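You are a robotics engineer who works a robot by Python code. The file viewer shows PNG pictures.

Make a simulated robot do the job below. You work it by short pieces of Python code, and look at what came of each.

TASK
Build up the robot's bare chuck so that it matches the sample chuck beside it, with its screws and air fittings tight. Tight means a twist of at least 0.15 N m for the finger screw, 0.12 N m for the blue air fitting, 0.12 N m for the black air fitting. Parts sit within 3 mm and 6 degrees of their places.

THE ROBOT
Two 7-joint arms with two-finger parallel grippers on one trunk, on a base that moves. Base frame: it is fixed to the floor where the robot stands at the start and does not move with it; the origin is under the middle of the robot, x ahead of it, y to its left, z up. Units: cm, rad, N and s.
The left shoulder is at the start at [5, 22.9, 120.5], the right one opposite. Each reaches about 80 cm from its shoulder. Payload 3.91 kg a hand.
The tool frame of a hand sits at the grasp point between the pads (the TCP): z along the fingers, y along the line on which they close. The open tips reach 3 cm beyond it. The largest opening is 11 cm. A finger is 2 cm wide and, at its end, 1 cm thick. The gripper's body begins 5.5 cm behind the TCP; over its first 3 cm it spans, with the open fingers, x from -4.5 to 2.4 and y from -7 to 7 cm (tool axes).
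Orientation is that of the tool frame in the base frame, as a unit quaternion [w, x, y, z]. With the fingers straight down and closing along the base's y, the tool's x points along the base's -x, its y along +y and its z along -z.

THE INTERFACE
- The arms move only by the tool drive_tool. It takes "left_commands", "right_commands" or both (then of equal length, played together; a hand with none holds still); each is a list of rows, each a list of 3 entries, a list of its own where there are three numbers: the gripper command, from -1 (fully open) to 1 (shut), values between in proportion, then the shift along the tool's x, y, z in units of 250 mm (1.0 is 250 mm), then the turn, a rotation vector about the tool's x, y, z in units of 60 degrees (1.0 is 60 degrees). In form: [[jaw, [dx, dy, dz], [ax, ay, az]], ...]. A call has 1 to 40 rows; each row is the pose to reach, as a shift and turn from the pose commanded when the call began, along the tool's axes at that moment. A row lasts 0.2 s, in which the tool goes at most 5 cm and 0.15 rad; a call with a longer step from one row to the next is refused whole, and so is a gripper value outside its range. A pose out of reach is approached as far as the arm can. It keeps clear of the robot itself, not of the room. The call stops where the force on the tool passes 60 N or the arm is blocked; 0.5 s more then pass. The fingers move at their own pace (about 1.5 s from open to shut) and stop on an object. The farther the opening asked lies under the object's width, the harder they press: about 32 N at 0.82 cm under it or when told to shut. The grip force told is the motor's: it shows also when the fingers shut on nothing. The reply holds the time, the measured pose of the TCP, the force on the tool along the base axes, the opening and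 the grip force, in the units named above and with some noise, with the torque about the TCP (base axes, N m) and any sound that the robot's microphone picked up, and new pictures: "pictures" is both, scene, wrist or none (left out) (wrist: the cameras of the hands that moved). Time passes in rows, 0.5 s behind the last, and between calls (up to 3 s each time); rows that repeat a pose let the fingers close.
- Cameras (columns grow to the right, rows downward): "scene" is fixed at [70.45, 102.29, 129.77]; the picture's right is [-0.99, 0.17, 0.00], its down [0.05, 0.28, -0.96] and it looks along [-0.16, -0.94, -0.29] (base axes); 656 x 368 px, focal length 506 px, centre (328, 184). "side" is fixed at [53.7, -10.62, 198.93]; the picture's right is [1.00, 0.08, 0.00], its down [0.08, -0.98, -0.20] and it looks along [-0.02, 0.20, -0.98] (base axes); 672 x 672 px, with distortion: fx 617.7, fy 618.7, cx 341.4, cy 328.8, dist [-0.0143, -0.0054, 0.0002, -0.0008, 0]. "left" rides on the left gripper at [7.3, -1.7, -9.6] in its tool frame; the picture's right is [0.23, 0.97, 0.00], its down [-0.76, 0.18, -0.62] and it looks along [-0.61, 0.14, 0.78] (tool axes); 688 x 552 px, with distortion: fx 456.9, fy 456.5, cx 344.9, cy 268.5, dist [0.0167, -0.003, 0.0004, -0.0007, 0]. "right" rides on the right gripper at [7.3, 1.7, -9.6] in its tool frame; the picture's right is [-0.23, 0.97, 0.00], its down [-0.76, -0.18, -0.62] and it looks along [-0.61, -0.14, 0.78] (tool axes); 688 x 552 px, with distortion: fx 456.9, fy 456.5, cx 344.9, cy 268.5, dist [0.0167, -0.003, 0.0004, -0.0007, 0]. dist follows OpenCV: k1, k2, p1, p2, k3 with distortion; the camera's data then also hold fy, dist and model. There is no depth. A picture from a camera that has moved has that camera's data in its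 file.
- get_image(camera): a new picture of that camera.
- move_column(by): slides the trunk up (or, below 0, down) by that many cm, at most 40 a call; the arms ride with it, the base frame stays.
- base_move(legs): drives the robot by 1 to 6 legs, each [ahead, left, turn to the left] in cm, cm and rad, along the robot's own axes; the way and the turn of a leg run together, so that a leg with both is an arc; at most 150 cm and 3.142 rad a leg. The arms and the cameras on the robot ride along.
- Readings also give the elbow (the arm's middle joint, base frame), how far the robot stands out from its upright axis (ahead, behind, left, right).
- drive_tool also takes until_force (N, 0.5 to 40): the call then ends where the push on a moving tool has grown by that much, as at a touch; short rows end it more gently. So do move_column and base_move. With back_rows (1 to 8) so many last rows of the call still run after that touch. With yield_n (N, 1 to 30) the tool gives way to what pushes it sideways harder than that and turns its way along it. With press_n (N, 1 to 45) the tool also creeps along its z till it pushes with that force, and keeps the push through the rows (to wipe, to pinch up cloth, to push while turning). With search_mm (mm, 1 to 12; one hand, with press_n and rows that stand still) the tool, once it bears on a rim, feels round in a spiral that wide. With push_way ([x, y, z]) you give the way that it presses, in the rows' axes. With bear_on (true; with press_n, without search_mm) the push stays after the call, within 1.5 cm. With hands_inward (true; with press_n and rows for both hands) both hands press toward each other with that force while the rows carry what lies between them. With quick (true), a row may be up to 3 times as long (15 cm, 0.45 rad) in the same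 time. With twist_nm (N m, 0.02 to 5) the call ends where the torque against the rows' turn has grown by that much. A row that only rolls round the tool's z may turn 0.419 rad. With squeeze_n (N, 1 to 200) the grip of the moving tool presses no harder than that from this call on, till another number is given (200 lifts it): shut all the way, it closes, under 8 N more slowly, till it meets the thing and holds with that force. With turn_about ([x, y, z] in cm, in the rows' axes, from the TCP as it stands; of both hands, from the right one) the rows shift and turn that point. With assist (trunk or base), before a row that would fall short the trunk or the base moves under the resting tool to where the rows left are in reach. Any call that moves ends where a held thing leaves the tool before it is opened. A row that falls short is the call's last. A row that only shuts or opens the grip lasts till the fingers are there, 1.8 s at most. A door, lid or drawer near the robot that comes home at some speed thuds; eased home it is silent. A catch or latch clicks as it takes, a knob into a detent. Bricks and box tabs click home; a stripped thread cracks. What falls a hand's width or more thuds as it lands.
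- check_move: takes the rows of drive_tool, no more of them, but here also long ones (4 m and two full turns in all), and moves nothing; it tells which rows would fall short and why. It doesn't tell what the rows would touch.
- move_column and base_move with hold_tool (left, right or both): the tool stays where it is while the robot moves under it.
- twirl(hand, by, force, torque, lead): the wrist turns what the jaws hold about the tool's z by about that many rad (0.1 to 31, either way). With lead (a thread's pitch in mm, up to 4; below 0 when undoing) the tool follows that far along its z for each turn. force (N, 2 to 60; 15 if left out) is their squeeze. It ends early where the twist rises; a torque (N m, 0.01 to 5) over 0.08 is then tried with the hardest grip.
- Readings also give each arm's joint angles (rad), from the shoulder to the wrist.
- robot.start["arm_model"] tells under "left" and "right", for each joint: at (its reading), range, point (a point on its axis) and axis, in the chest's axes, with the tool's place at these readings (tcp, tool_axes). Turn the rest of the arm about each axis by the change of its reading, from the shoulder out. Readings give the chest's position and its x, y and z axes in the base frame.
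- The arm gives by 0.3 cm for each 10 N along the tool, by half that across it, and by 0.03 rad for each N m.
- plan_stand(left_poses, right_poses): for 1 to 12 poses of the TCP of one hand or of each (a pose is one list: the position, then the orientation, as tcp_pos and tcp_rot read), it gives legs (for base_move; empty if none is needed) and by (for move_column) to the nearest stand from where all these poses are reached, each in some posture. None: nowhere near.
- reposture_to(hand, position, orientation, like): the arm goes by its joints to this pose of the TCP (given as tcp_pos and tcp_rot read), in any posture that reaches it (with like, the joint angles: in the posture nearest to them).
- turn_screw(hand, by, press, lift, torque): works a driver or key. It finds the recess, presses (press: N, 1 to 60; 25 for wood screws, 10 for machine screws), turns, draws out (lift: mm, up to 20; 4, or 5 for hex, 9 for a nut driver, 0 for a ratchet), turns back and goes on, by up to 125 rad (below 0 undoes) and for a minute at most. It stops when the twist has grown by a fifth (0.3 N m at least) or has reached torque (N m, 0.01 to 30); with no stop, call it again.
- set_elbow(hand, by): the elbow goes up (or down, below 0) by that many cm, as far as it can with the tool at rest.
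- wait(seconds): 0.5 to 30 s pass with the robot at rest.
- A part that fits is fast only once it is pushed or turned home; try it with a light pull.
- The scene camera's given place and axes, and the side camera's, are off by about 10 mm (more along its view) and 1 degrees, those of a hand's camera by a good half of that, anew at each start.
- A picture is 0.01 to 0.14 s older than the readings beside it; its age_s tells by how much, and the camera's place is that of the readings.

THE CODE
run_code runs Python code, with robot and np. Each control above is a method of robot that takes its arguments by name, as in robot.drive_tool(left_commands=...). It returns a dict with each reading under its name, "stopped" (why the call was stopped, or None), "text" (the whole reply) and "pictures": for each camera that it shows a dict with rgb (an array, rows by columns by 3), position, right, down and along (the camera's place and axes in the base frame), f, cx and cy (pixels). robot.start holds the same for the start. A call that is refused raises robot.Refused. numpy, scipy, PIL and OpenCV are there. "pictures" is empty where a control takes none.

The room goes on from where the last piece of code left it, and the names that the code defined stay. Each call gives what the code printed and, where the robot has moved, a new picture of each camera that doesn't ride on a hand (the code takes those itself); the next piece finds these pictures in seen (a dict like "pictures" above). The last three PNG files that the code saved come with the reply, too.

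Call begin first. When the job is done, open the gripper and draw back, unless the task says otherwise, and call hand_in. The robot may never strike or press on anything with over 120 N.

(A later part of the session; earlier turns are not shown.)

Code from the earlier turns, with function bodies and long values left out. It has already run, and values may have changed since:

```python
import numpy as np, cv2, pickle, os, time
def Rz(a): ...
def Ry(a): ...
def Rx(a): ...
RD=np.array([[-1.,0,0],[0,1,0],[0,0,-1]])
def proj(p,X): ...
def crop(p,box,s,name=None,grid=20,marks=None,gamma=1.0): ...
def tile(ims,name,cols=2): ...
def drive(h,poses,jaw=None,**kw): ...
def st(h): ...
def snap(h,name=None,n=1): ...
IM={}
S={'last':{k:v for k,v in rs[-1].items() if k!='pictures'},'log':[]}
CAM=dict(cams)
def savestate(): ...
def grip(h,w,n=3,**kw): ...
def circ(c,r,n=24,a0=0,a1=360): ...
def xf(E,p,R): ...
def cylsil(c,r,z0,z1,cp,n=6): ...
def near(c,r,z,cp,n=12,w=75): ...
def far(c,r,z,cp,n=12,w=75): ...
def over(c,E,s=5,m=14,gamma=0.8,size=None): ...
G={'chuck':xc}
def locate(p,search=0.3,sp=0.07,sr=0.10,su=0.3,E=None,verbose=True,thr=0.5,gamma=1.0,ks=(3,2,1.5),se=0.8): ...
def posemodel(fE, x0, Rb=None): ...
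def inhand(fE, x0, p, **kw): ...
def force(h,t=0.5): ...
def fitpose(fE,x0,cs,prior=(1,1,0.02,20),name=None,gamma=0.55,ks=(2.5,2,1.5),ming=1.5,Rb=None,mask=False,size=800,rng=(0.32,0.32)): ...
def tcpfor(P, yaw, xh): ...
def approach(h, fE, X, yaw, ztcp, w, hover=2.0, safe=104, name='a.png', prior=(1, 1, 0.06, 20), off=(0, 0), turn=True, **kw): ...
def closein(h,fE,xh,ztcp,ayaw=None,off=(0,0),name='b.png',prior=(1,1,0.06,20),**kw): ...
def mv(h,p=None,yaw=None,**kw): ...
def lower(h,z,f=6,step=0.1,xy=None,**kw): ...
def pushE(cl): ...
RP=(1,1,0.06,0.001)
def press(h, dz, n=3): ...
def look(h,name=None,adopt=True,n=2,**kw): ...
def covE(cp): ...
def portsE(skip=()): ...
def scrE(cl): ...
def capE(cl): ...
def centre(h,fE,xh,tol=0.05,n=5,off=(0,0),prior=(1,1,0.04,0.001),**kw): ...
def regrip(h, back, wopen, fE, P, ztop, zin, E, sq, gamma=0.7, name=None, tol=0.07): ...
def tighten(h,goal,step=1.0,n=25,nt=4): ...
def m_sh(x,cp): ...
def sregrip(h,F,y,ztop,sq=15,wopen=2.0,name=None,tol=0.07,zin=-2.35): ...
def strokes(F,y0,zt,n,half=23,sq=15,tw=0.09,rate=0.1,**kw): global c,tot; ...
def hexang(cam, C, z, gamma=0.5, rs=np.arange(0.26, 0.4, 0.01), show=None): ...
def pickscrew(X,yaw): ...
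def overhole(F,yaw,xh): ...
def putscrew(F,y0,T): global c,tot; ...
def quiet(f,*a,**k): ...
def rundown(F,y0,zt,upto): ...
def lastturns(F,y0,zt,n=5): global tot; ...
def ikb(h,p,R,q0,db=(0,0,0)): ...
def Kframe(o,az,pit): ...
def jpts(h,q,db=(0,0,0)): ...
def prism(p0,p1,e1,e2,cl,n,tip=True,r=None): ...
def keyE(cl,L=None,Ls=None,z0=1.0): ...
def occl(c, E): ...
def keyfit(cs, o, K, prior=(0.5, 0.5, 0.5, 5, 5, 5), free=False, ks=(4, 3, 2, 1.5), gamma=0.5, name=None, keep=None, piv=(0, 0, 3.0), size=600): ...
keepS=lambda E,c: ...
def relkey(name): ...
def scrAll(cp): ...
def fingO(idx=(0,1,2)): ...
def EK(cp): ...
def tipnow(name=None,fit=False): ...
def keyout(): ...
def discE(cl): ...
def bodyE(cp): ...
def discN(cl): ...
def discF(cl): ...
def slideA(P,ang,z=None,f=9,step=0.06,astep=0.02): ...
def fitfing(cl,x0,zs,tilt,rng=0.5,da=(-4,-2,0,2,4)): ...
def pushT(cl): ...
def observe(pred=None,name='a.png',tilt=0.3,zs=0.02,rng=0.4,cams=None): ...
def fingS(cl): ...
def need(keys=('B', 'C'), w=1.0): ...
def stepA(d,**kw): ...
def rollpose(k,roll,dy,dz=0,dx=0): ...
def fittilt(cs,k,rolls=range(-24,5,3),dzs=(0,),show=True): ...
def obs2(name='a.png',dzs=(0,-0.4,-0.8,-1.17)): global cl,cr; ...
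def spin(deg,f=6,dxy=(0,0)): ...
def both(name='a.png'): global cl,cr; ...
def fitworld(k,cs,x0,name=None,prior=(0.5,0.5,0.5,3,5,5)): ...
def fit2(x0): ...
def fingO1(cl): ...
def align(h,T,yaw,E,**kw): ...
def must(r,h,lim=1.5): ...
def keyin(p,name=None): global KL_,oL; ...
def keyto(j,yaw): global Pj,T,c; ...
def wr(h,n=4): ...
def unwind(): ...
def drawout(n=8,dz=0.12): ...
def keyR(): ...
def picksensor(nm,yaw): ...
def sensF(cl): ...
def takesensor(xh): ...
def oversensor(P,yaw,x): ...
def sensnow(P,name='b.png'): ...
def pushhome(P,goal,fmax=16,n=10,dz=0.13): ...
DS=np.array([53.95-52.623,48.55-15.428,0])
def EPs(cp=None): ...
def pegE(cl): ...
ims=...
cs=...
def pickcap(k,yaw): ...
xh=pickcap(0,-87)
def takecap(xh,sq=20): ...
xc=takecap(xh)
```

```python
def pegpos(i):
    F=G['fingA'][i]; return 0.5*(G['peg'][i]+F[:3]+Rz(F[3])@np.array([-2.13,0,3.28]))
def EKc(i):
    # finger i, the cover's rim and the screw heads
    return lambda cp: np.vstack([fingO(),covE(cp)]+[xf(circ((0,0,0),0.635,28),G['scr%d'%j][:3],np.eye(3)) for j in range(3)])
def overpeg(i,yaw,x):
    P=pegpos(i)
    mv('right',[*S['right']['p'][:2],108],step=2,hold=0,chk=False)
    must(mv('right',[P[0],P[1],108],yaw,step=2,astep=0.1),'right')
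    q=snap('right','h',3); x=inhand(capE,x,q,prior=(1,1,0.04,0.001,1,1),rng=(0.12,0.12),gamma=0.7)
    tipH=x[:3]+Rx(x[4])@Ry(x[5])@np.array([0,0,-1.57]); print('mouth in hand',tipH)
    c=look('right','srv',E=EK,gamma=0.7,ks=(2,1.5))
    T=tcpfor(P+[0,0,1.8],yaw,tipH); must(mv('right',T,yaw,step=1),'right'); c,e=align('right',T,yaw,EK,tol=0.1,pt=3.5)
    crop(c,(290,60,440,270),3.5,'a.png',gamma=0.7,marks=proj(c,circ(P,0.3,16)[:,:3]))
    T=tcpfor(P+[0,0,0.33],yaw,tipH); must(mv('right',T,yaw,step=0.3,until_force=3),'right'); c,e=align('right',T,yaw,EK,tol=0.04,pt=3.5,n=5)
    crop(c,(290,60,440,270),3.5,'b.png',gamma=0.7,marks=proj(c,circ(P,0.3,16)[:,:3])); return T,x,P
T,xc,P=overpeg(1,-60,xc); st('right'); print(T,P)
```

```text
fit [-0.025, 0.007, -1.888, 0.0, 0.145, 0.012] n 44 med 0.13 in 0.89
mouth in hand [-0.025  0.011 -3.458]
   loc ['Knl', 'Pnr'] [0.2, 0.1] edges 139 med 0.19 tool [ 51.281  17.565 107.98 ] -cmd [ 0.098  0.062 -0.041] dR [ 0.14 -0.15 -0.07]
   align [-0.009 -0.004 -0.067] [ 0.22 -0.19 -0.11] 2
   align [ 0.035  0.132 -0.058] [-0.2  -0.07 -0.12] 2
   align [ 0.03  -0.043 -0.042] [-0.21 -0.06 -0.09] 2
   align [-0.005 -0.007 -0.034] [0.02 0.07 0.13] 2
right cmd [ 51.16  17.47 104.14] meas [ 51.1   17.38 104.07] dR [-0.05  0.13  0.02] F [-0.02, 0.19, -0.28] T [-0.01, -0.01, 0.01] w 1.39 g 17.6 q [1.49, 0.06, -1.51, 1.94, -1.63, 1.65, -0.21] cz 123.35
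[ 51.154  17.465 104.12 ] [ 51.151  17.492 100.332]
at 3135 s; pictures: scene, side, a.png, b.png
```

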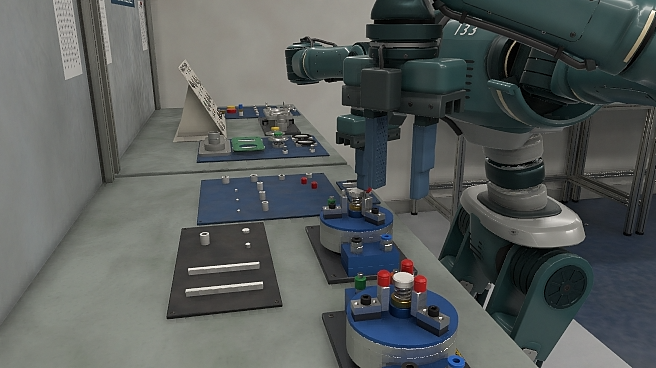

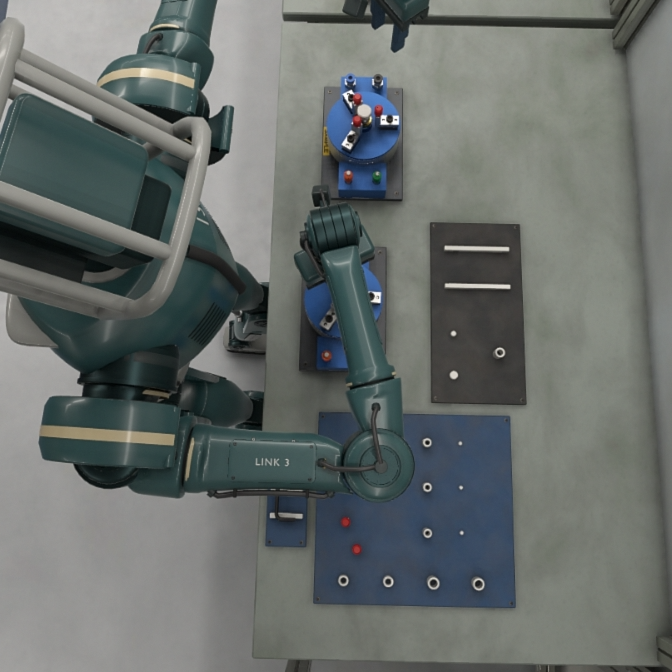

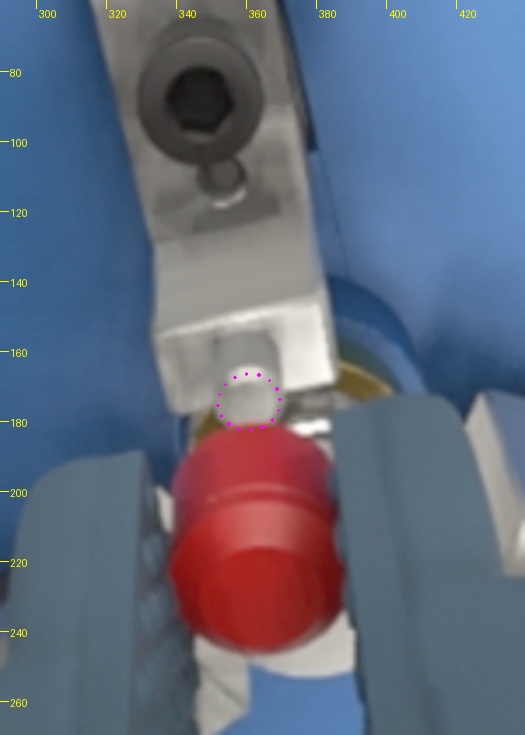

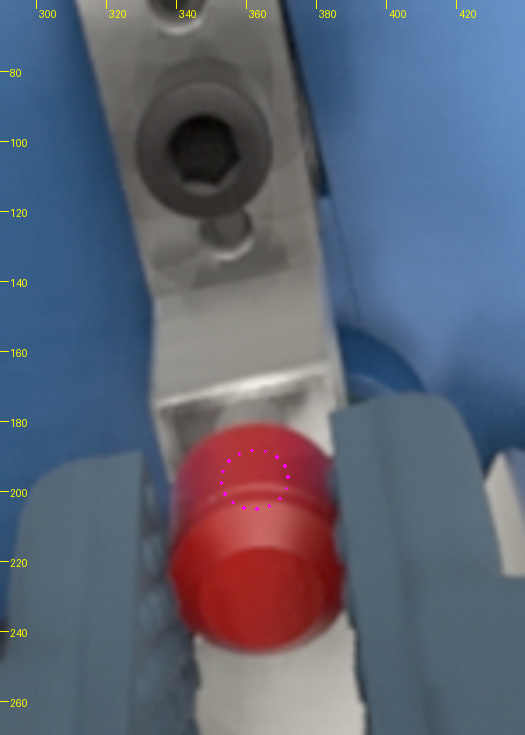

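```python
def capnow(P,name='b.png'):
    c=look('right','srv',E=EK,gamma=0.7,ks=(2,1.5),adopt=False,verbose=False)
    x=inhand(capE,xc[:4],c,prior=(1,1,0.05,0.001),rng=(0.12,0.12),gamma=0.7)
    top=c['tool'][0]+c['tool'][1]@RD@x[:3]; print('top',top,'vs peg',(top-P)); crop(c,(290,60,440,270),3.5,name,gamma=0.7); return top,c
zf=100.88-xc[2]
r=lower('right',zf-0.25,f=3,step=0.06,xy=T[:2]); print('expected',zf)
top,c=capnow(P)
```

```text
STOP: stopped in row 13 (right hand): the force on the tool changed by as much as was asked; the commanded pose now lies on the row's line, as far along as the tool got
   lower: meas [ 51.09  17.53 103.46] F [-0.1, 1.1, -1.4] [ 0.43 -0.17 -2.16] T [0.04, -0.02, -0.03] w 1.39
expected 102.76814771796954
   fit [-0.023, 0.006, -1.9, 0.0] n 46 med 0.17 in 0.85
top [ 51.158  17.475 101.525] vs peg [ 0.008 -0.018  1.193]
at 3138 s; pictures: scene, side, b.png
```

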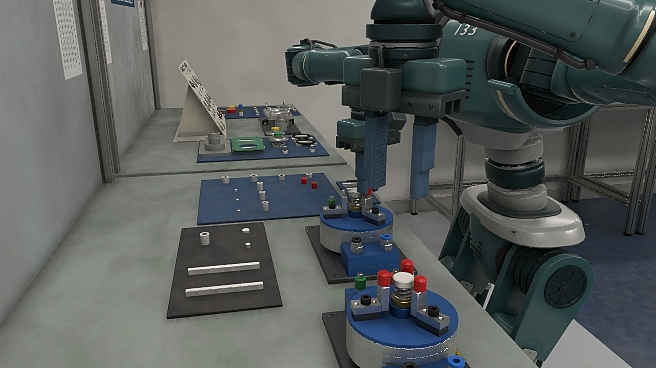

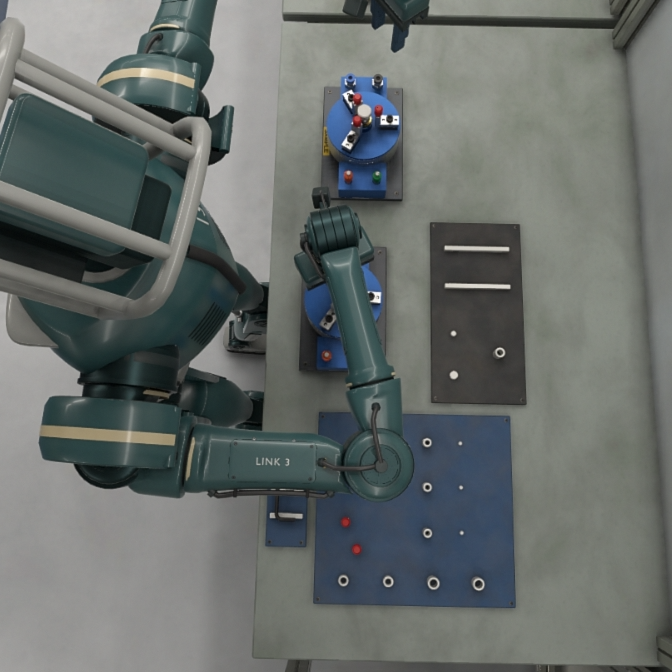

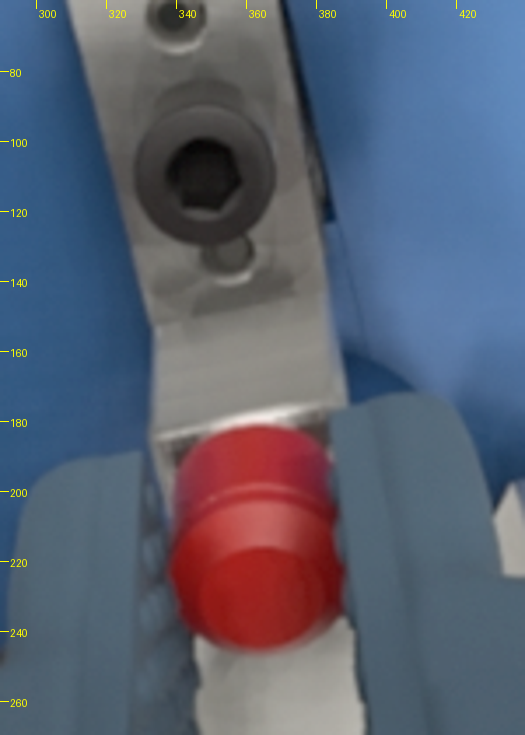

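```python
def pushcap(P,fmax=12,n=10,dz=0.13,goal=None):
    for i in range(n):
        r=press('right',dz); top,c=quiet(capnow,P)[0]; F=np.array(r['right_mean force']); print('      top %.3f'%top[2],(top-P)[:2].round(2),'in hand %.2f'%(top[2]-c['tool'][0][2]))
        if F[2]>fmax: break
    return top,c
top,c=pushcap(P,fmax=11,n=10)
```

```text
press: cmd z 103.33 meas [ 51.08  17.54 103.44] F [0.31, -0.33, 1.76] w 1.39 
      top 101.486 [ 0.02 -0.04] in hand -1.90
   press: cmd z 103.20 meas [ 51.05  17.52 103.44] F [1.29, -0.09, 3.37] w 1.39 
      top 101.478 [ 0.01 -0.04] in hand -1.90
   press: cmd z 103.07 meas [ 51.09  17.45 103.37] F [0.58, -0.23, 4.63] w 1.39 
      top 101.418 [ 0.02 -0.04] in hand -1.90
   press: cmd z 102.94 meas [ 51.05  17.5  103.35] F [0.34, -0.89, 6.99] w 1.39 
      top 101.319 [ 0.03 -0.04] in hand -1.91
   press: cmd z 102.81 meas [ 51.07  17.41 103.1 ] F [0.66, -0.25, 6.24] w 1.39 
      top 101.127 [ 0.03 -0.04] in hand -1.90
   press: cmd z 102.68 meas [ 51.11  17.5  103.05] F [0.39, -0.81, 6.09] w 1.39 heard: snap
      top 101.008 [ 0.03 -0.03] in hand -1.90
   press: cmd z 102.55 meas [ 51.04  17.59 102.94] F [0.25, -0.78, 6.38] w 1.39 
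      top 100.945 [ 0.03 -0.03] in hand -1.91
   press: cmd z 102.42 meas [ 51.12  17.46 102.8 ] F [0.42, -1.1, 7.06] w 1.39 
      top 100.876 [ 0.03 -0.03] in hand -1.90
   press: cmd z 102.29 meas [ 51.12  17.46 102.8 ] F [0.23, -1.56, 9.84] w 1.39 
      top 100.870 [ 0.04 -0.03] in hand -1.90
   press: cmd z 102.16 meas [ 51.13  17.46 102.78] F [0.44, -1.64, 12.09] w 1.39 
      top 100.859 [ 0.05 -0.03] in hand -1.90
at 3149 s; pictures: scene, side, b.png
```

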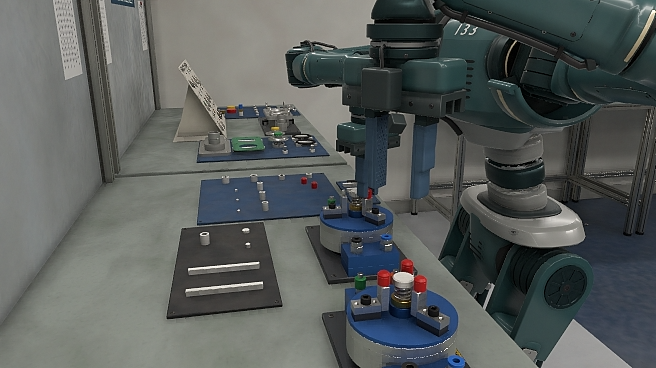

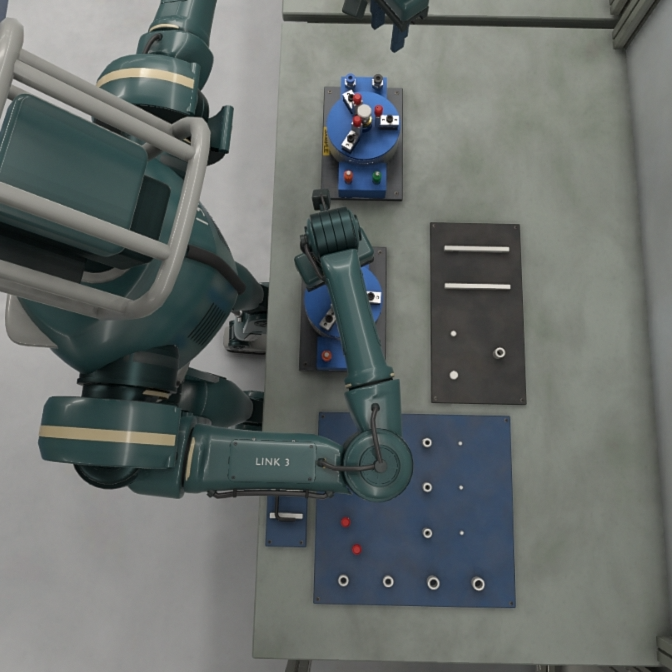

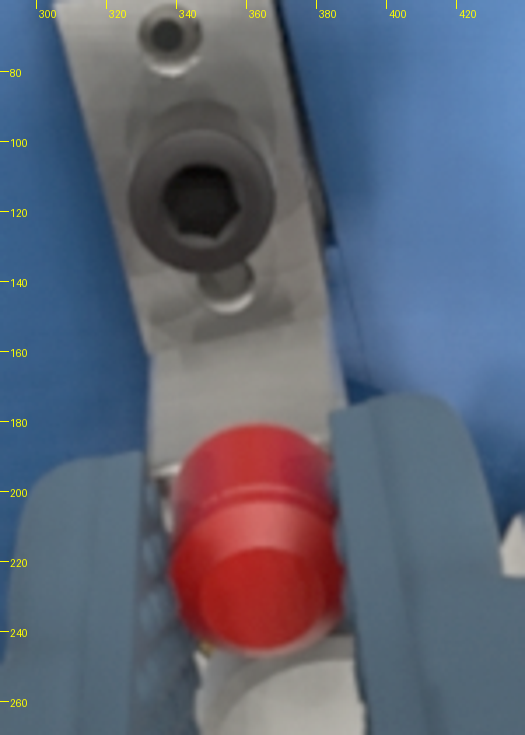

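```python
def leavecap(ease=0.42):
    press('right',-ease); grip('right',2.8,3); F=force('right'); print('open',F,S['last']['right_grip_width']); assert np.abs(F).max()<1.2
    p=S['right']['p'].copy(); must(mv('right',p+[0,0,2.2],step=0.3,chk=False,until_force=2.5),'right',1.0); must(mv('right',[p[0],p[1],107.5],step=1.5),'right')
leavecap()
c=look('right','cap1',E=EK,gamma=0.7,ks=(2,1.5),adopt=False)
x=fitpose(capE,[P[0],P[1],100.86,0],[c],prior=(0.2,0.2,0.03,0.001),gamma=0.7,rng=None,mask=True,name='c.png',size=400)
xh=pickcap(1,-87); print(xh)
```

```text
press: cmd z 102.58 meas [ 51.13  17.47 102.79] F [0.25, -0.67, 4.9] w 1.39 
open [ 0.17 -0.13  0.04] 2.75
   loc ['Knl', 'Pfr'] [0.3, 0.4] edges 107 med 0.28 tool [ 51.114  17.51  107.433] -cmd [-0.039  0.045 -0.067] dR [ 0.13  0.14 -0.02]
   fit [51.193, 17.458, 100.859, -0.0] n 45 med 0.18 in 0.93
   fit [-0.039, -0.023, -3.69, 87.0] n 45 med 0.21 in 0.98
   fit [-0.034, -0.073, -1.868, 87.0] n 45 med 0.28 in 0.89
right cmd [ 55.59 -22.05  92.09] meas [ 55.7  -22.    92.08] dR [-0.41  0.07 -0.11] F [0.1, -0.36, 0.2] T [0.02, -0.03, 0.01] w 2.98 g 0.1 q [1.18, 1.37, -1.58, 2.17, -1.87, 1.3, -0.78] cz 123.13
   fit [0.027, 0.017, -1.86, 87.0] n 44 med 0.29 in 0.93
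[ 0.027  0.017 -1.86  87.   ]
at 3170 s; pictures: scene, side, c.png, a.png, b.png
```

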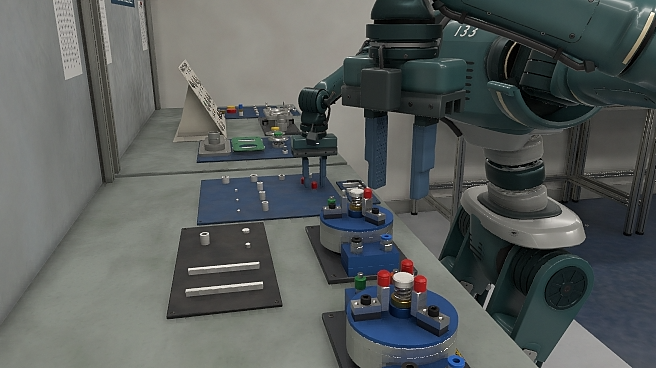

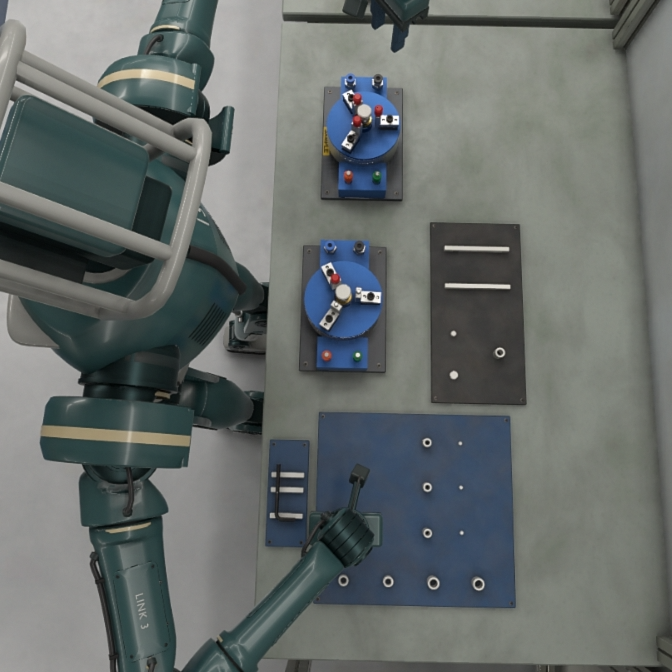

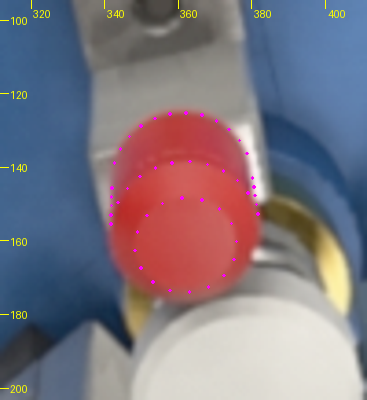

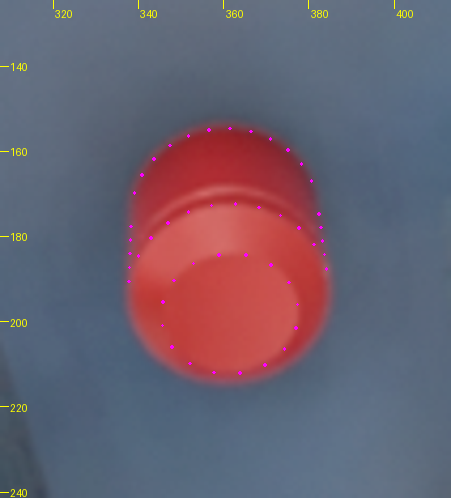

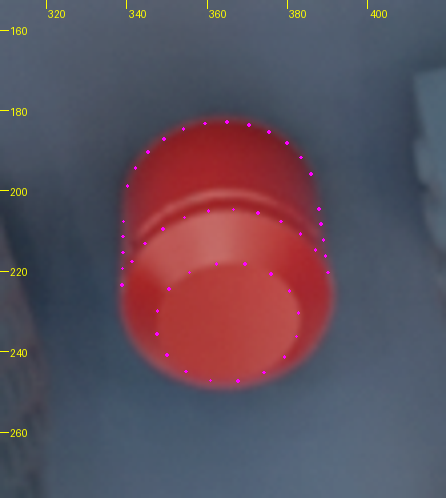

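```python
xc=takecap(xh)
T,xc,P=overpeg(0,-180,xc); st('right'); print(T,P)
```

```text
right cmd [ 55.53 -22.03  92.09] meas [ 55.51 -21.96  92.07] dR [-0.25  0.07 -0.2 ] F [0.1, -0.47, 0.01] T [0.03, 0.02, 0.0] w 1.41 g 17.6 q [1.18, 1.38, -1.58, 2.17, -1.87, 1.29, -0.78] cz 123.13
   fit [0.039, 0.016, -1.866, -0.0, 0.103, 0.346] n 43 med 0.22 in 0.88
   fit [0.043, 0.017, -1.866, -0.0, 0.139, 0.546] n 41 med 0.29 in 0.8
mouth in hand [ 0.028  0.021 -3.436]
   loc ['Pfl', 'Pnl', 'Pnr', 'Snr'] [0.1, 0.3, 0.4, 0.2] edges 141 med 0.26 tool [ 55.199  15.668 108.08 ] -cmd [ 0.03  -0.014  0.062] dR [0.1  0.12 0.12]
   align [-0.034 -0.01  -0.024] [0.14 0.17 0.12] 3
   align [-0.036  0.006  0.02 ] [ 0.01 -0.26  0.1 ] 2
right cmd [ 55.2   15.68 104.04] meas [ 55.13  15.69 104.11] dR [-0.   -0.35 -0.17] F [0.06, -0.1, 0.03] T [0.04, 0.02, 0.02] w 1.41 g 17.4 q [1.47, 0.14, -1.48, 1.89, -1.65, 1.67, 1.75] cz 123.13
[ 55.184  15.686 104.051] [ 55.156  15.665 100.285]
at 3190 s; pictures: scene, side, a.png, b.png
```

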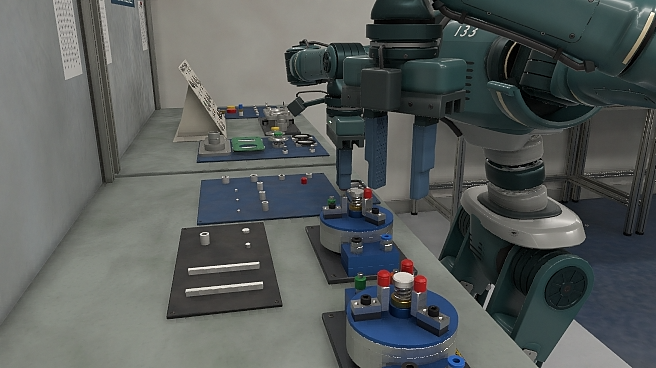

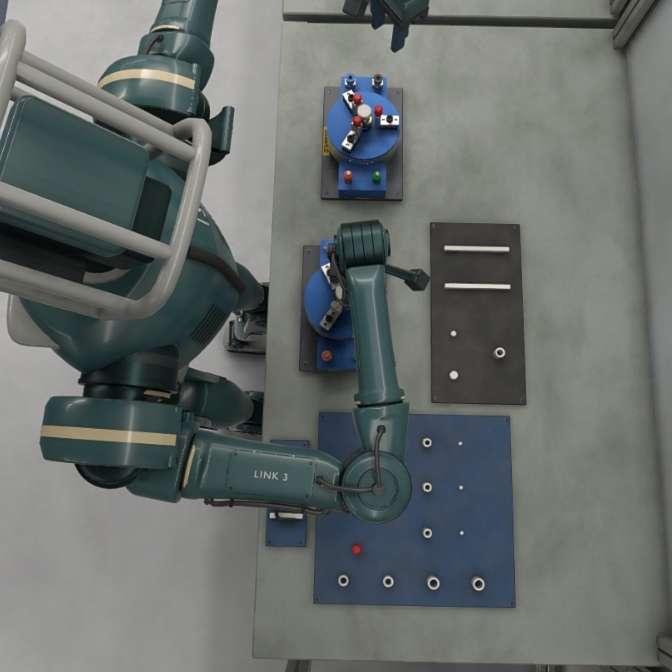

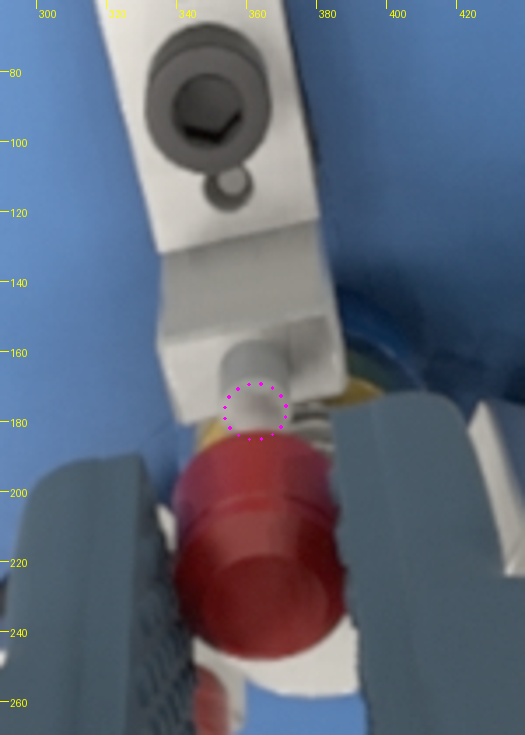

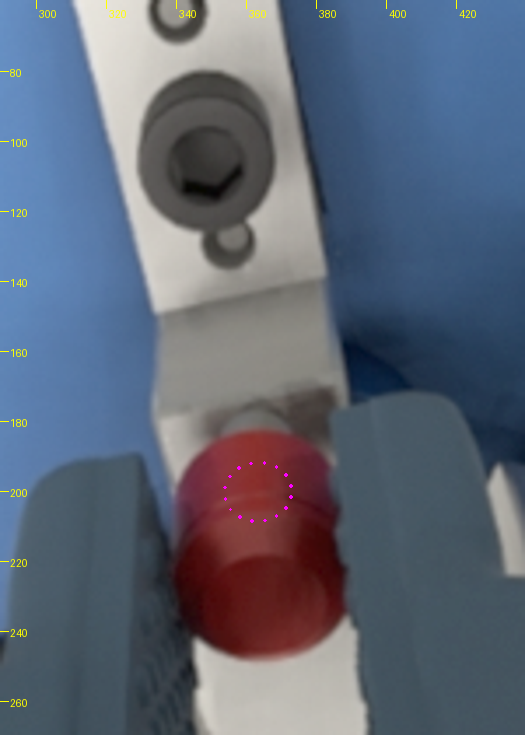

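```python
def seatcap(P,T):
    R=S['right']['R']; p=S['right']['p'].copy(); p1=np.r_[T[:2],p[2]-0.25]
    drive('right',[(0.5*(p+p1),R),(p1,R),(p1,R)])
    for dz in(0.17,0.17):
        r=press('right',dz); F=np.array(r['right_mean force'])
        if np.abs(F).max()>4: print('early force'); return None,None
    return pushcap(P,fmax=10.5,n=12)
top,c=seatcap(P,T)
```

```text
press: cmd z 103.62 meas [ 55.16  15.57 103.68] F [1.04, 0.74, 1.93] w 1.41 
   press: cmd z 103.45 meas [ 55.01  15.64 103.48] F [1.16, 0.32, 2.94] w 1.41 
   press: cmd z 103.32 meas [ 55.11  15.51 103.44] F [1.22, 0.78, 4.23] w 1.41 
      top 101.590 [ 0.03 -0.05] in hand -1.87
   press: cmd z 103.19 meas [ 55.21  15.7  103.42] F [1.3, 1.15, 5.86] w 1.41 
      top 101.515 [ 0.03 -0.05] in hand -1.87
   press: cmd z 103.06 meas [ 55.2   15.72 103.38] F [0.8, 0.06, 6.6] w 1.41 
      top 101.474 [ 0.02 -0.04] in hand -1.87
   press: cmd z 102.93 meas [ 55.13  15.58 103.12] F [0.43, -0.24, 6.41] w 1.41 
      top 101.314 [ 0.03 -0.04] in hand -1.87
   press: cmd z 102.80 meas [ 54.99  15.71 103.12] F [1.05, -0.12, 5.84] w 1.41 
      top 101.211 [ 0.02 -0.04] in hand -1.87
   press: cmd z 102.67 meas [ 55.1   15.56 102.9 ] F [1.49, 1.11, 5.99] w 1.41 heard: snap
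      top 101.057 [ 0.   -0.06] in hand -1.87
   press: cmd z 102.54 meas [ 55.09  15.58 102.87] F [1.2, -0.21, 6.62] w 1.41 
      top 101.029 [ 0.   -0.04] in hand -1.87
   press: cmd z 102.41 meas [ 55.12  15.69 102.89] F [0.92, -1.5, 9.41] w 1.41 
      top 101.004 [ 0.   -0.01] in hand -1.88
   press: cmd z 102.28 meas [ 55.15  15.68 102.86] F [0.8, -1.21, 12.33] w 1.41 
      top 100.923 [-0.03 -0.02] in hand -1.87
at 3203 s; pictures: scene, side, b.png
```

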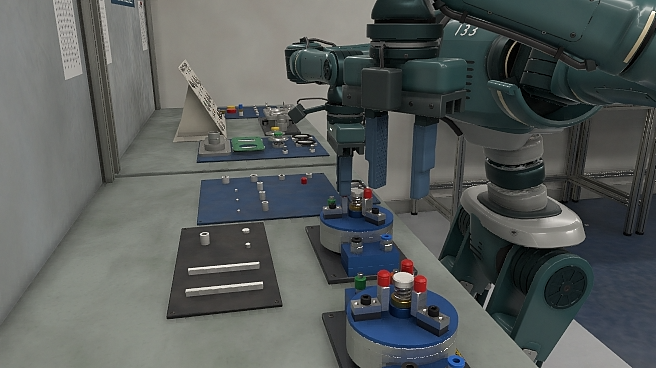

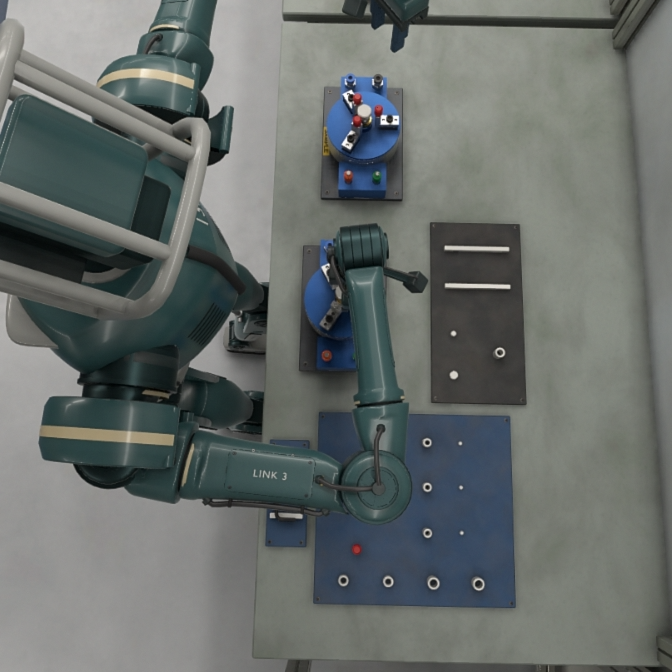

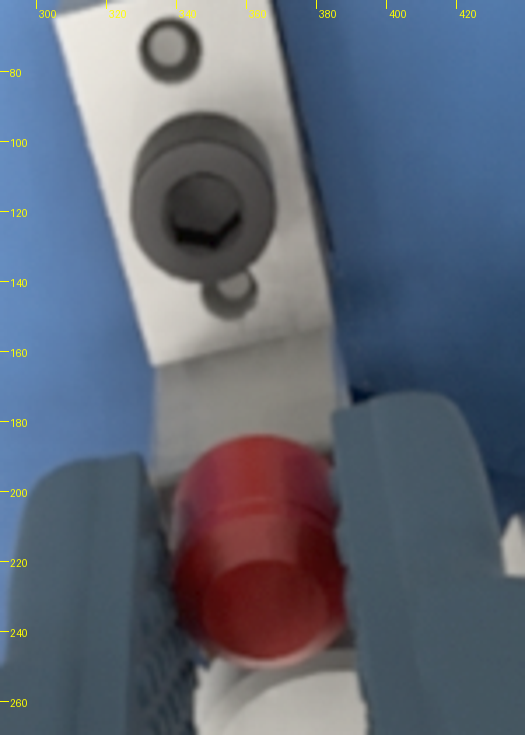

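```python
leavecap()
c=look('right','cap0',E=EK,gamma=0.7,ks=(2,1.5),adopt=False)
x=fitpose(capE,[P[0],P[1],100.88,0],[c],prior=(0.05,0.05,0.2,0.001),gamma=0.7,rng=None,mask=True); crop(c,(250,20,500,280),3,'c.png',gamma=0.7)
xh=pickcap(2,-87); print(xh)
```

```text
press: cmd z 102.70 meas [ 55.15  15.67 102.86] F [0.71, -0.17, 2.43] w 1.41 
open [0.07 0.17 0.16] 2.82
   loc ['Pfl', 'Pnr', 'Snr'] [0.6, 0.4, 0.5] edges 108 med 0.26 tool [ 55.163  15.562 107.473] -cmd [-0.02  -0.124 -0.027] dR [ 0.09 -0.15 -0.03]
   fit [55.135, 15.629, 100.9, -0.0] n 44 med 0.13 in 0.95
   fit [-0.013, 0.107, -3.684, 87.0] n 45 med 0.3 in 0.98
   fit [-0.054, 0.031, -1.906, 87.0] n 46 med 0.23 in 0.96
right cmd [ 57.86 -26.36  92.09] meas [ 57.72 -26.4   92.13] dR [-0.08 -0.08  0.19] F [-0.24, -0.17, 0.24] T [0.02, 0.03, 0.0] w 3.0 g 0.1 q [1.1, 1.41, -1.47, 2.03, -1.81, 1.28, -0.97] cz 123.22
   fit [-0.033, -0.004, -1.901, 87.0] n 45 med 0.25 in 1.0
[-0.033 -0.004 -1.901 87.   ]
at 3224 s; pictures: scene, side, c.png, a.png, b.png
```

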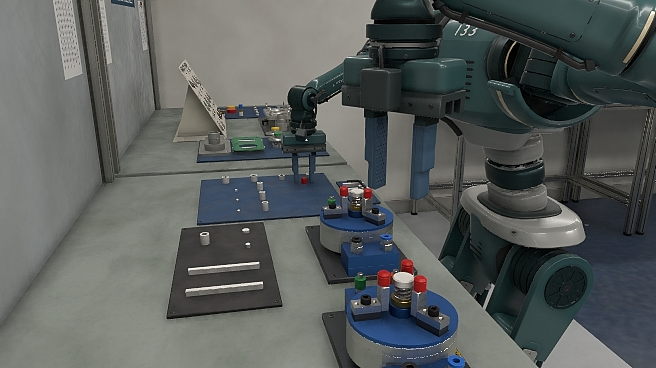

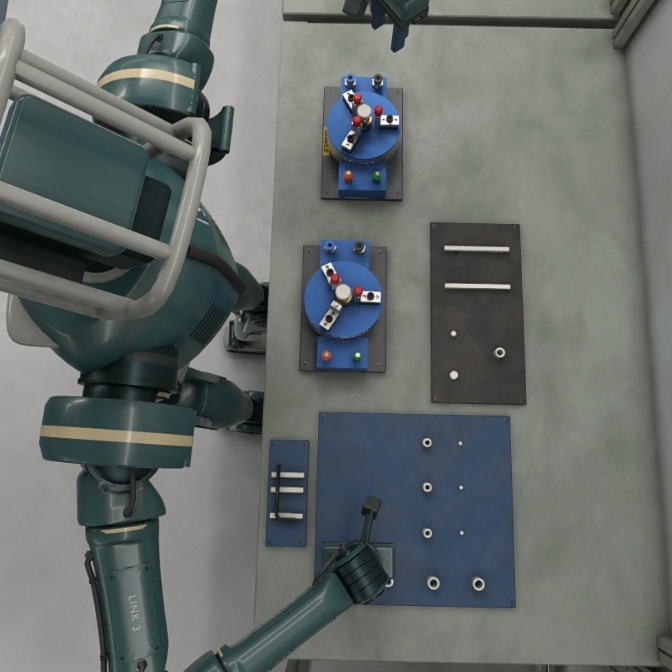

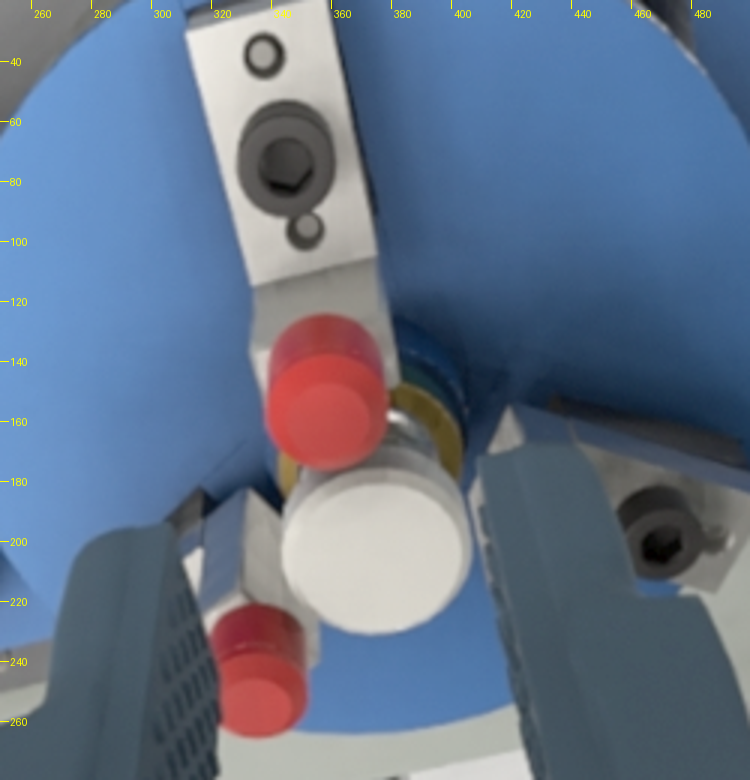

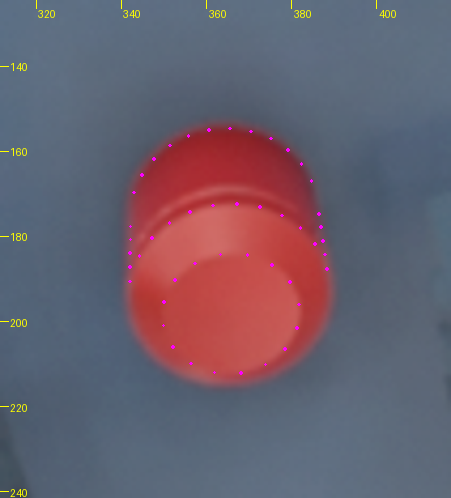

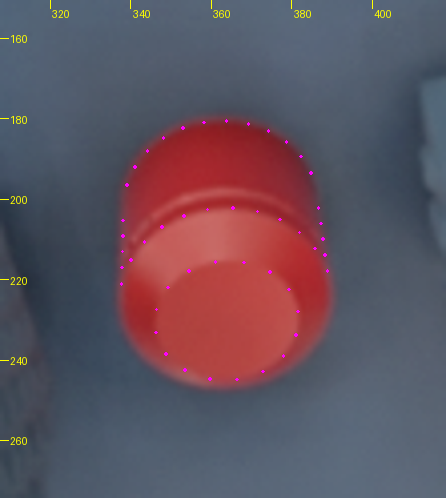

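```python
xc=takecap(xh)
mv('right',[*S['right']['p'][:2],108],step=2,hold=0,chk=False)
must(mv('right',[52,8,108],-20,step=2,astep=0.1),'right')
T,xc,P=overpeg(2,60,xc); st('right'); print(T,P)
```

```text
right cmd [ 57.88 -26.32  92.09] meas [ 57.85 -26.32  92.05] dR [-0.16 -0.    0.19] F [0.14, -0.29, 0.27] T [-0.01, -0.02, 0.02] w 1.36 g 19.3 q [1.09, 1.41, -1.47, 2.03, -1.81, 1.27, -0.97] cz 123.22
   fit [0.008, 0.009, -1.9, 0.0, 0.173, 0.387] n 44 med 0.15 in 0.91
   fit [0.008, 0.006, -1.899, 0.0, 0.262, 0.464] n 44 med 0.34 in 0.77
mouth in hand [-0.005  0.013 -3.469]
   loc ['Cnl', 'Pfr', 'Pnl', 'Snr'] [1.0, 0.5, 1.3, 1.4] edges 144 med 0.39 tool [ 51.555  13.176 108.047] -cmd [ 0.028 -0.012  0.017] dR [ 0.02 -0.   -0.16]
   align [-0.078 -0.041  0.041] [-0.03  0.03 -0.18] 4
   align [0.036 0.04  0.047] [-0.01  0.07 -0.2 ] 3
   align [-0.025 -0.016  0.012] [0.15 0.03 0.03] 3
right cmd [ 51.61  13.18 104.11] meas [ 51.48  13.14 104.12] dR [-0.02  0.15  0.24] F [0.12, -0.1, -0.03] T [-0.01, -0.01, -0.03] w 1.36 g 18.8 q [1.48, 0.2, -1.5, 2.06, -1.63, 1.66, -2.33] cz 123.36
[ 51.594  13.175 104.115] [ 51.58   13.178 100.317]
at 3250 s; pictures: scene, side, a.png, b.png
```

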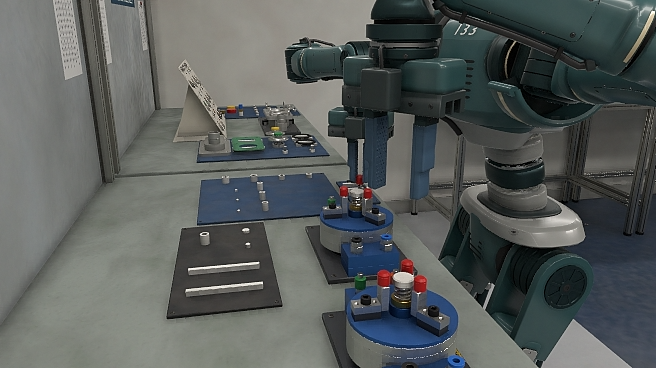

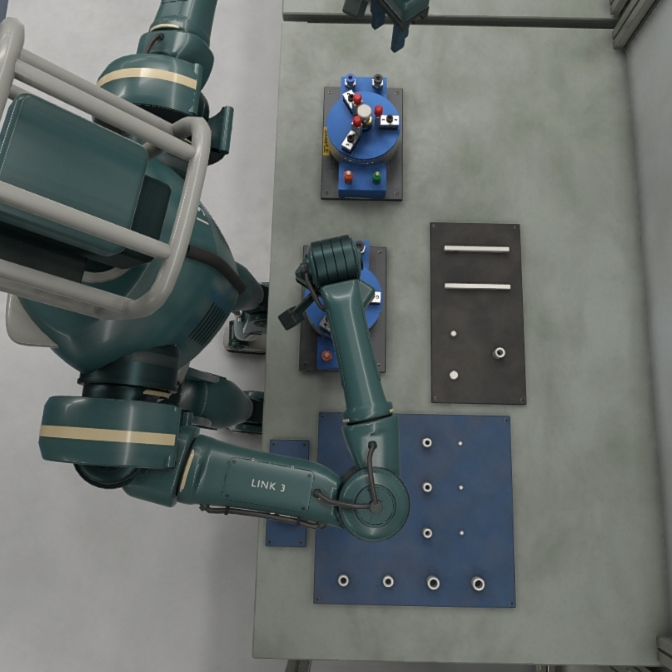

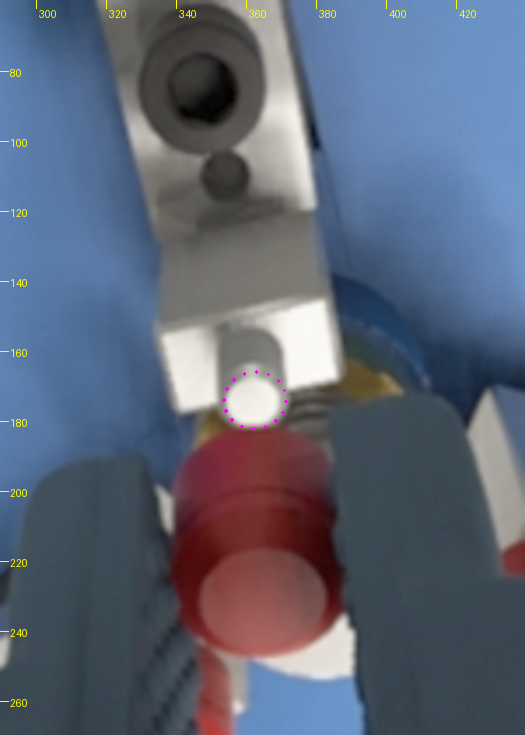

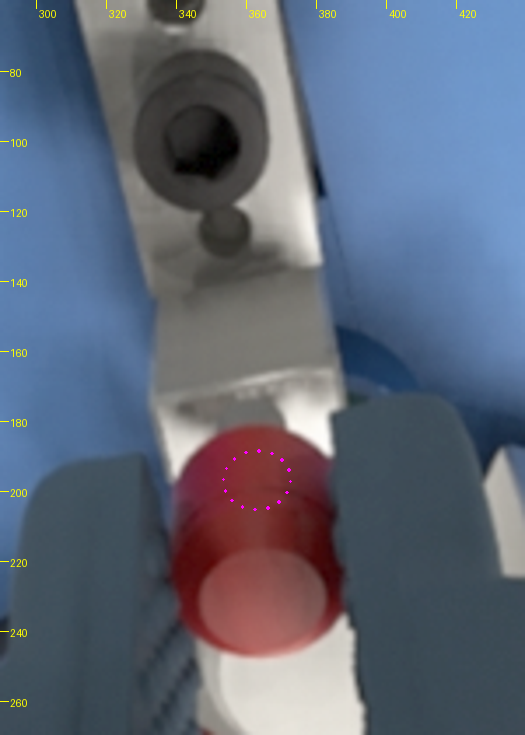

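```python
top,c=seatcap(P,T)
```

```text
press: cmd z 103.69 meas [ 51.56  13.21 103.77] F [0.08, -0.22, -0.16] w 1.36 
   press: cmd z 103.52 meas [ 51.63  13.09 103.6 ] F [0.27, -0.08, 1.63] w 1.36 
   press: cmd z 103.39 meas [ 51.64  13.2  103.52] F [0.12, -0.09, 2.64] w 1.36 
      top 101.542 [0.04 0.  ] in hand -1.89
   press: cmd z 103.26 meas [ 51.55  13.17 103.39] F [0.6, -0.11, 3.73] w 1.36 
      top 101.464 [0.04 0.01] in hand -1.89
   press: cmd z 103.13 meas [ 51.55  13.17 103.36] F [0.18, -0.16, 4.61] w 1.36 
      top 101.430 [0.04 0.01] in hand -1.89
   press: cmd z 103.00 meas [ 51.59  13.22 103.32] F [0.83, 1.58, 5.81] w 1.36 
      top 101.357 [0.04 0.  ] in hand -1.90
   press: cmd z 102.87 meas [ 51.48  13.18 103.15] F [0.62, 1.42, 8.5] w 1.36 
      top 101.252 [0.04 0.  ] in hand -1.90
   press: cmd z 102.74 meas [ 51.47  13.19 103.03] F [1.31, 1.68, 5.85] w 1.36 
      top 101.069 [0.04 0.01] in hand -1.90
   press: cmd z 102.61 meas [ 51.51  13.18 102.91] F [1.87, 0.99, 5.99] w 1.36 heard: snap
      top 100.940 [0.03 0.01] in hand -1.90
   press: cmd z 102.48 meas [ 51.52  13.17 102.87] F [-0.08, 1.05, 8.49] w 1.36 
      top 100.854 [0.04 0.01] in hand -1.90
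   press: cmd z 102.35 meas [ 51.52  13.16 102.87] F [0.01, 1.07, 10.27] w 1.36 
      top 100.853 [0.04 0.01] in hand -1.90
   press: cmd z 102.22 meas [ 51.49  13.18 102.85] F [1.44, 0.79, 12.31] w 1.36 
      top 100.861 [0.02 0.02] in hand -1.89
at 3263 s; pictures: scene, side, b.png
```

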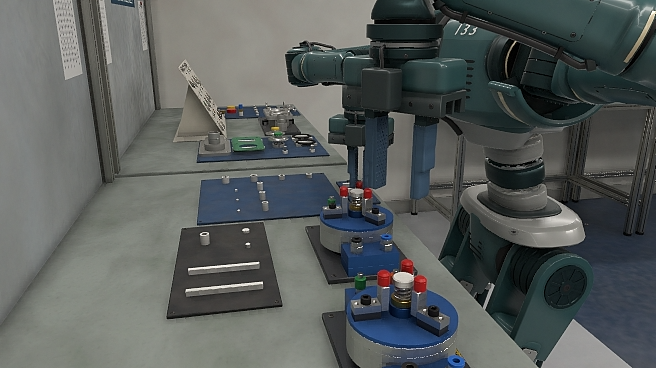

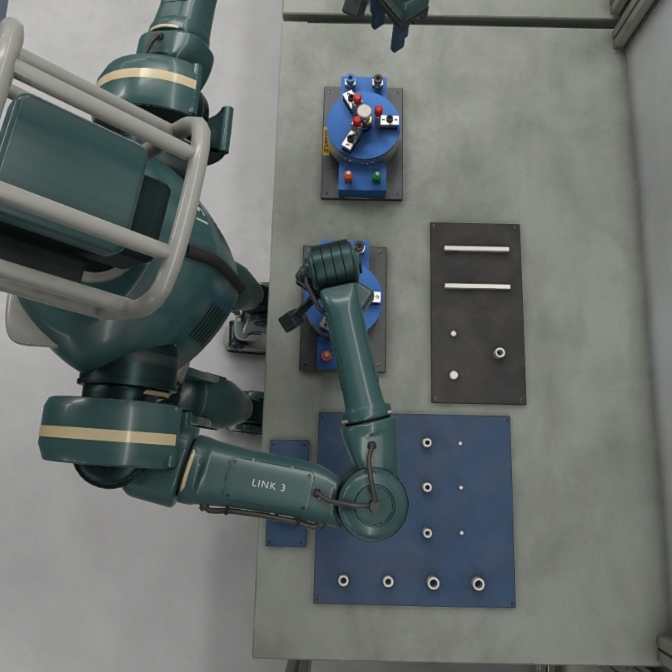

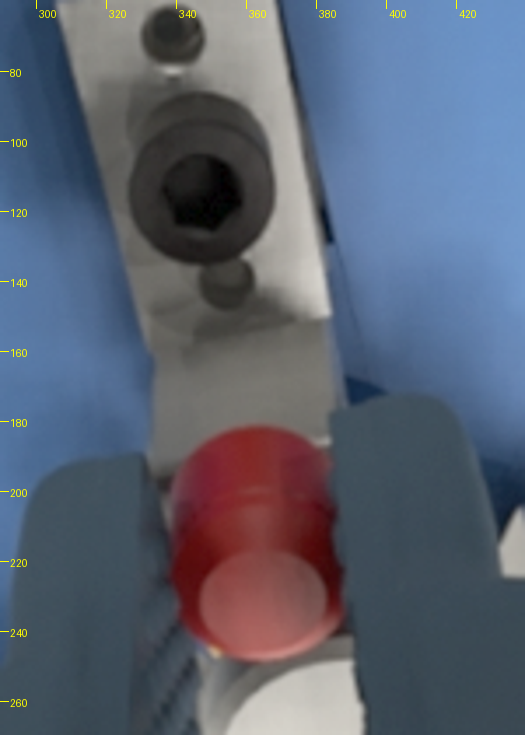

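```python
leavecap()
must(mv('right',[52,6,110],-20,step=3),'right'); must(mv('right',[62,-24,112],-60,w=11,step=3,squeeze_n=200),'right')
savestate()
C0=np.array([52.623,15.428,0]); DSv=np.array(DS)
def EKs(cp): return xf(np.vstack([covE(cp-DSv),portsE()]),DSv,np.eye(3))
def EKo(cp): return np.vstack([covE(cp),portsE()])
YW=[-57,3,63,123,183,243]
def survey(pre,off,E,yaws):
    for y in yaws:
        p=C0+off+Rz(y)@np.array([-1.5,0,0])+[0,0,107.5]
        try: must(mv('left',p,y,w=11,step=3),'left')
        except RuntimeError as e: print(y,'skip',str(e)[:200]); continue
        look('left','%s%d'%(pre,y),E=E,gamma=0.7,ks=(3,2,1.5),adopt=False,n=3)
survey('fs',DSv,EKs,YW)
survey('fo',np.zeros(3),EKo,YW[::-1])
ok=[y for y in YW if 'fs%d'%y in CAM and 'fo%d'%y in CAM]; print(ok)
for k,nm in enumerate('abc'):
    ys=ok[2*k:2*k+2]
    if ys: tile([crop(CAM[pre+str(y)],(130,0,560,340),1.7,gamma=0.7,grid=0) for y in ys for pre in('fo','fs')],nm+'.png',2)
```

```text
press: cmd z 102.64 meas [ 51.5   13.18 102.85] F [0.18, -0.67, 3.21] w 1.36 
open [0.07 0.42 0.09] 2.76
-57 skip left hand would fall short: row 12, 13, 14, 15, 16, 17 (row 12: joint 7 at its end (1 is at the shoulder); short by 0.8 cm and 0.122 rad; another posture of the arm reaches the last pose; with assist 
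   loc []  edges 97 med 0.14 tool [ 52.401  48.411 107.283] -cmd [-0.047  0.009 -0.136] dR [-0.05  0.19  0.04]
   loc []  edges 79 med 0.13 tool [ 53.258  47.229 107.498] -cmd [-0.012  0.015 -0.002] dR [-0.14  0.14  0.15]
   loc ['Snr'] [1.3] edges 79 med 0.28 tool [ 54.712  47.38  107.458] -cmd [-0.055  0.088 -0.042] dR [-0.33  0.12 -0.05]
   loc ['Sfr', 'Snr'] [0.3, 0.7] edges 100 med 0.17 tool [ 55.353  48.782 107.493] -cmd [-0.095  0.153 -0.007] dR [-0.22 -0.04 -0.21]
   loc ['Pfl', 'Sfr'] [0.6, 0.3] edges 83 med 0.22 tool [ 54.523  50.002 107.515] -cmd [-0.108  0.116  0.015] dR [-0.15 -0.03  0.04]
   loc ['Cnr', 'Pfr', 'Pnr', 'Tnl'] [0.2, 0.1, 0.1, 0.2] edges 83 med 0.22 tool [ 53.188  16.858 107.653] -cmd [-0.057  0.08   0.117] dR [-0.02 -0.02 -0.01]
   loc ['Kfl', 'Pfr', 'Pnr', 'Tnl'] [0.1, 0.6, 0.1, 0.2] edges 97 med 0.20 tool [ 54.137  15.487 107.577] -cmd [ 0.016 -0.019  0.077] dR [ 0.11 -0.01 -0.1 ]
   loc ['Pnl', 'Pnr', 'Snr'] [0.3, 0.1, 0.2] edges 81 med 0.20 tool [ 53.41   14.21  107.548] -cmd [-0.03   0.04   0.048] dR [-0.14 -0.01  0.01]
   loc ['Cnl', 'Pfl', 'Pnl', 'Snr'] [0.2, 0.2, 0.4, 0.2] edges 80 med 0.21 tool [ 51.999  14.075 107.567] -cmd [ 0.057 -0.017  0.067] dR [-0.21 -0.04 -0.08]
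   loc ['Cnl', 'Pfl', 'Pnl'] [0.2, 0.2, 0.3] edges 90 med 0.33 tool [ 51.19   15.253 107.523] -cmd [ 0.064 -0.097  0.023] dR [-0.17  0.07  0.14]
   loc ['Cnr', 'Pfl', 'Pfr'] [0.2, 0.5, 0.2] edges 81 med 0.23 tool [ 51.763  16.616 107.572] -cmd [-0.043 -0.07   0.072] dR [ 0.16 -0.05 -0.01]
[3, 63, 123, 183, 243]
at 3316 s; pictures: scene, side, a.png, b.png, c.png
```

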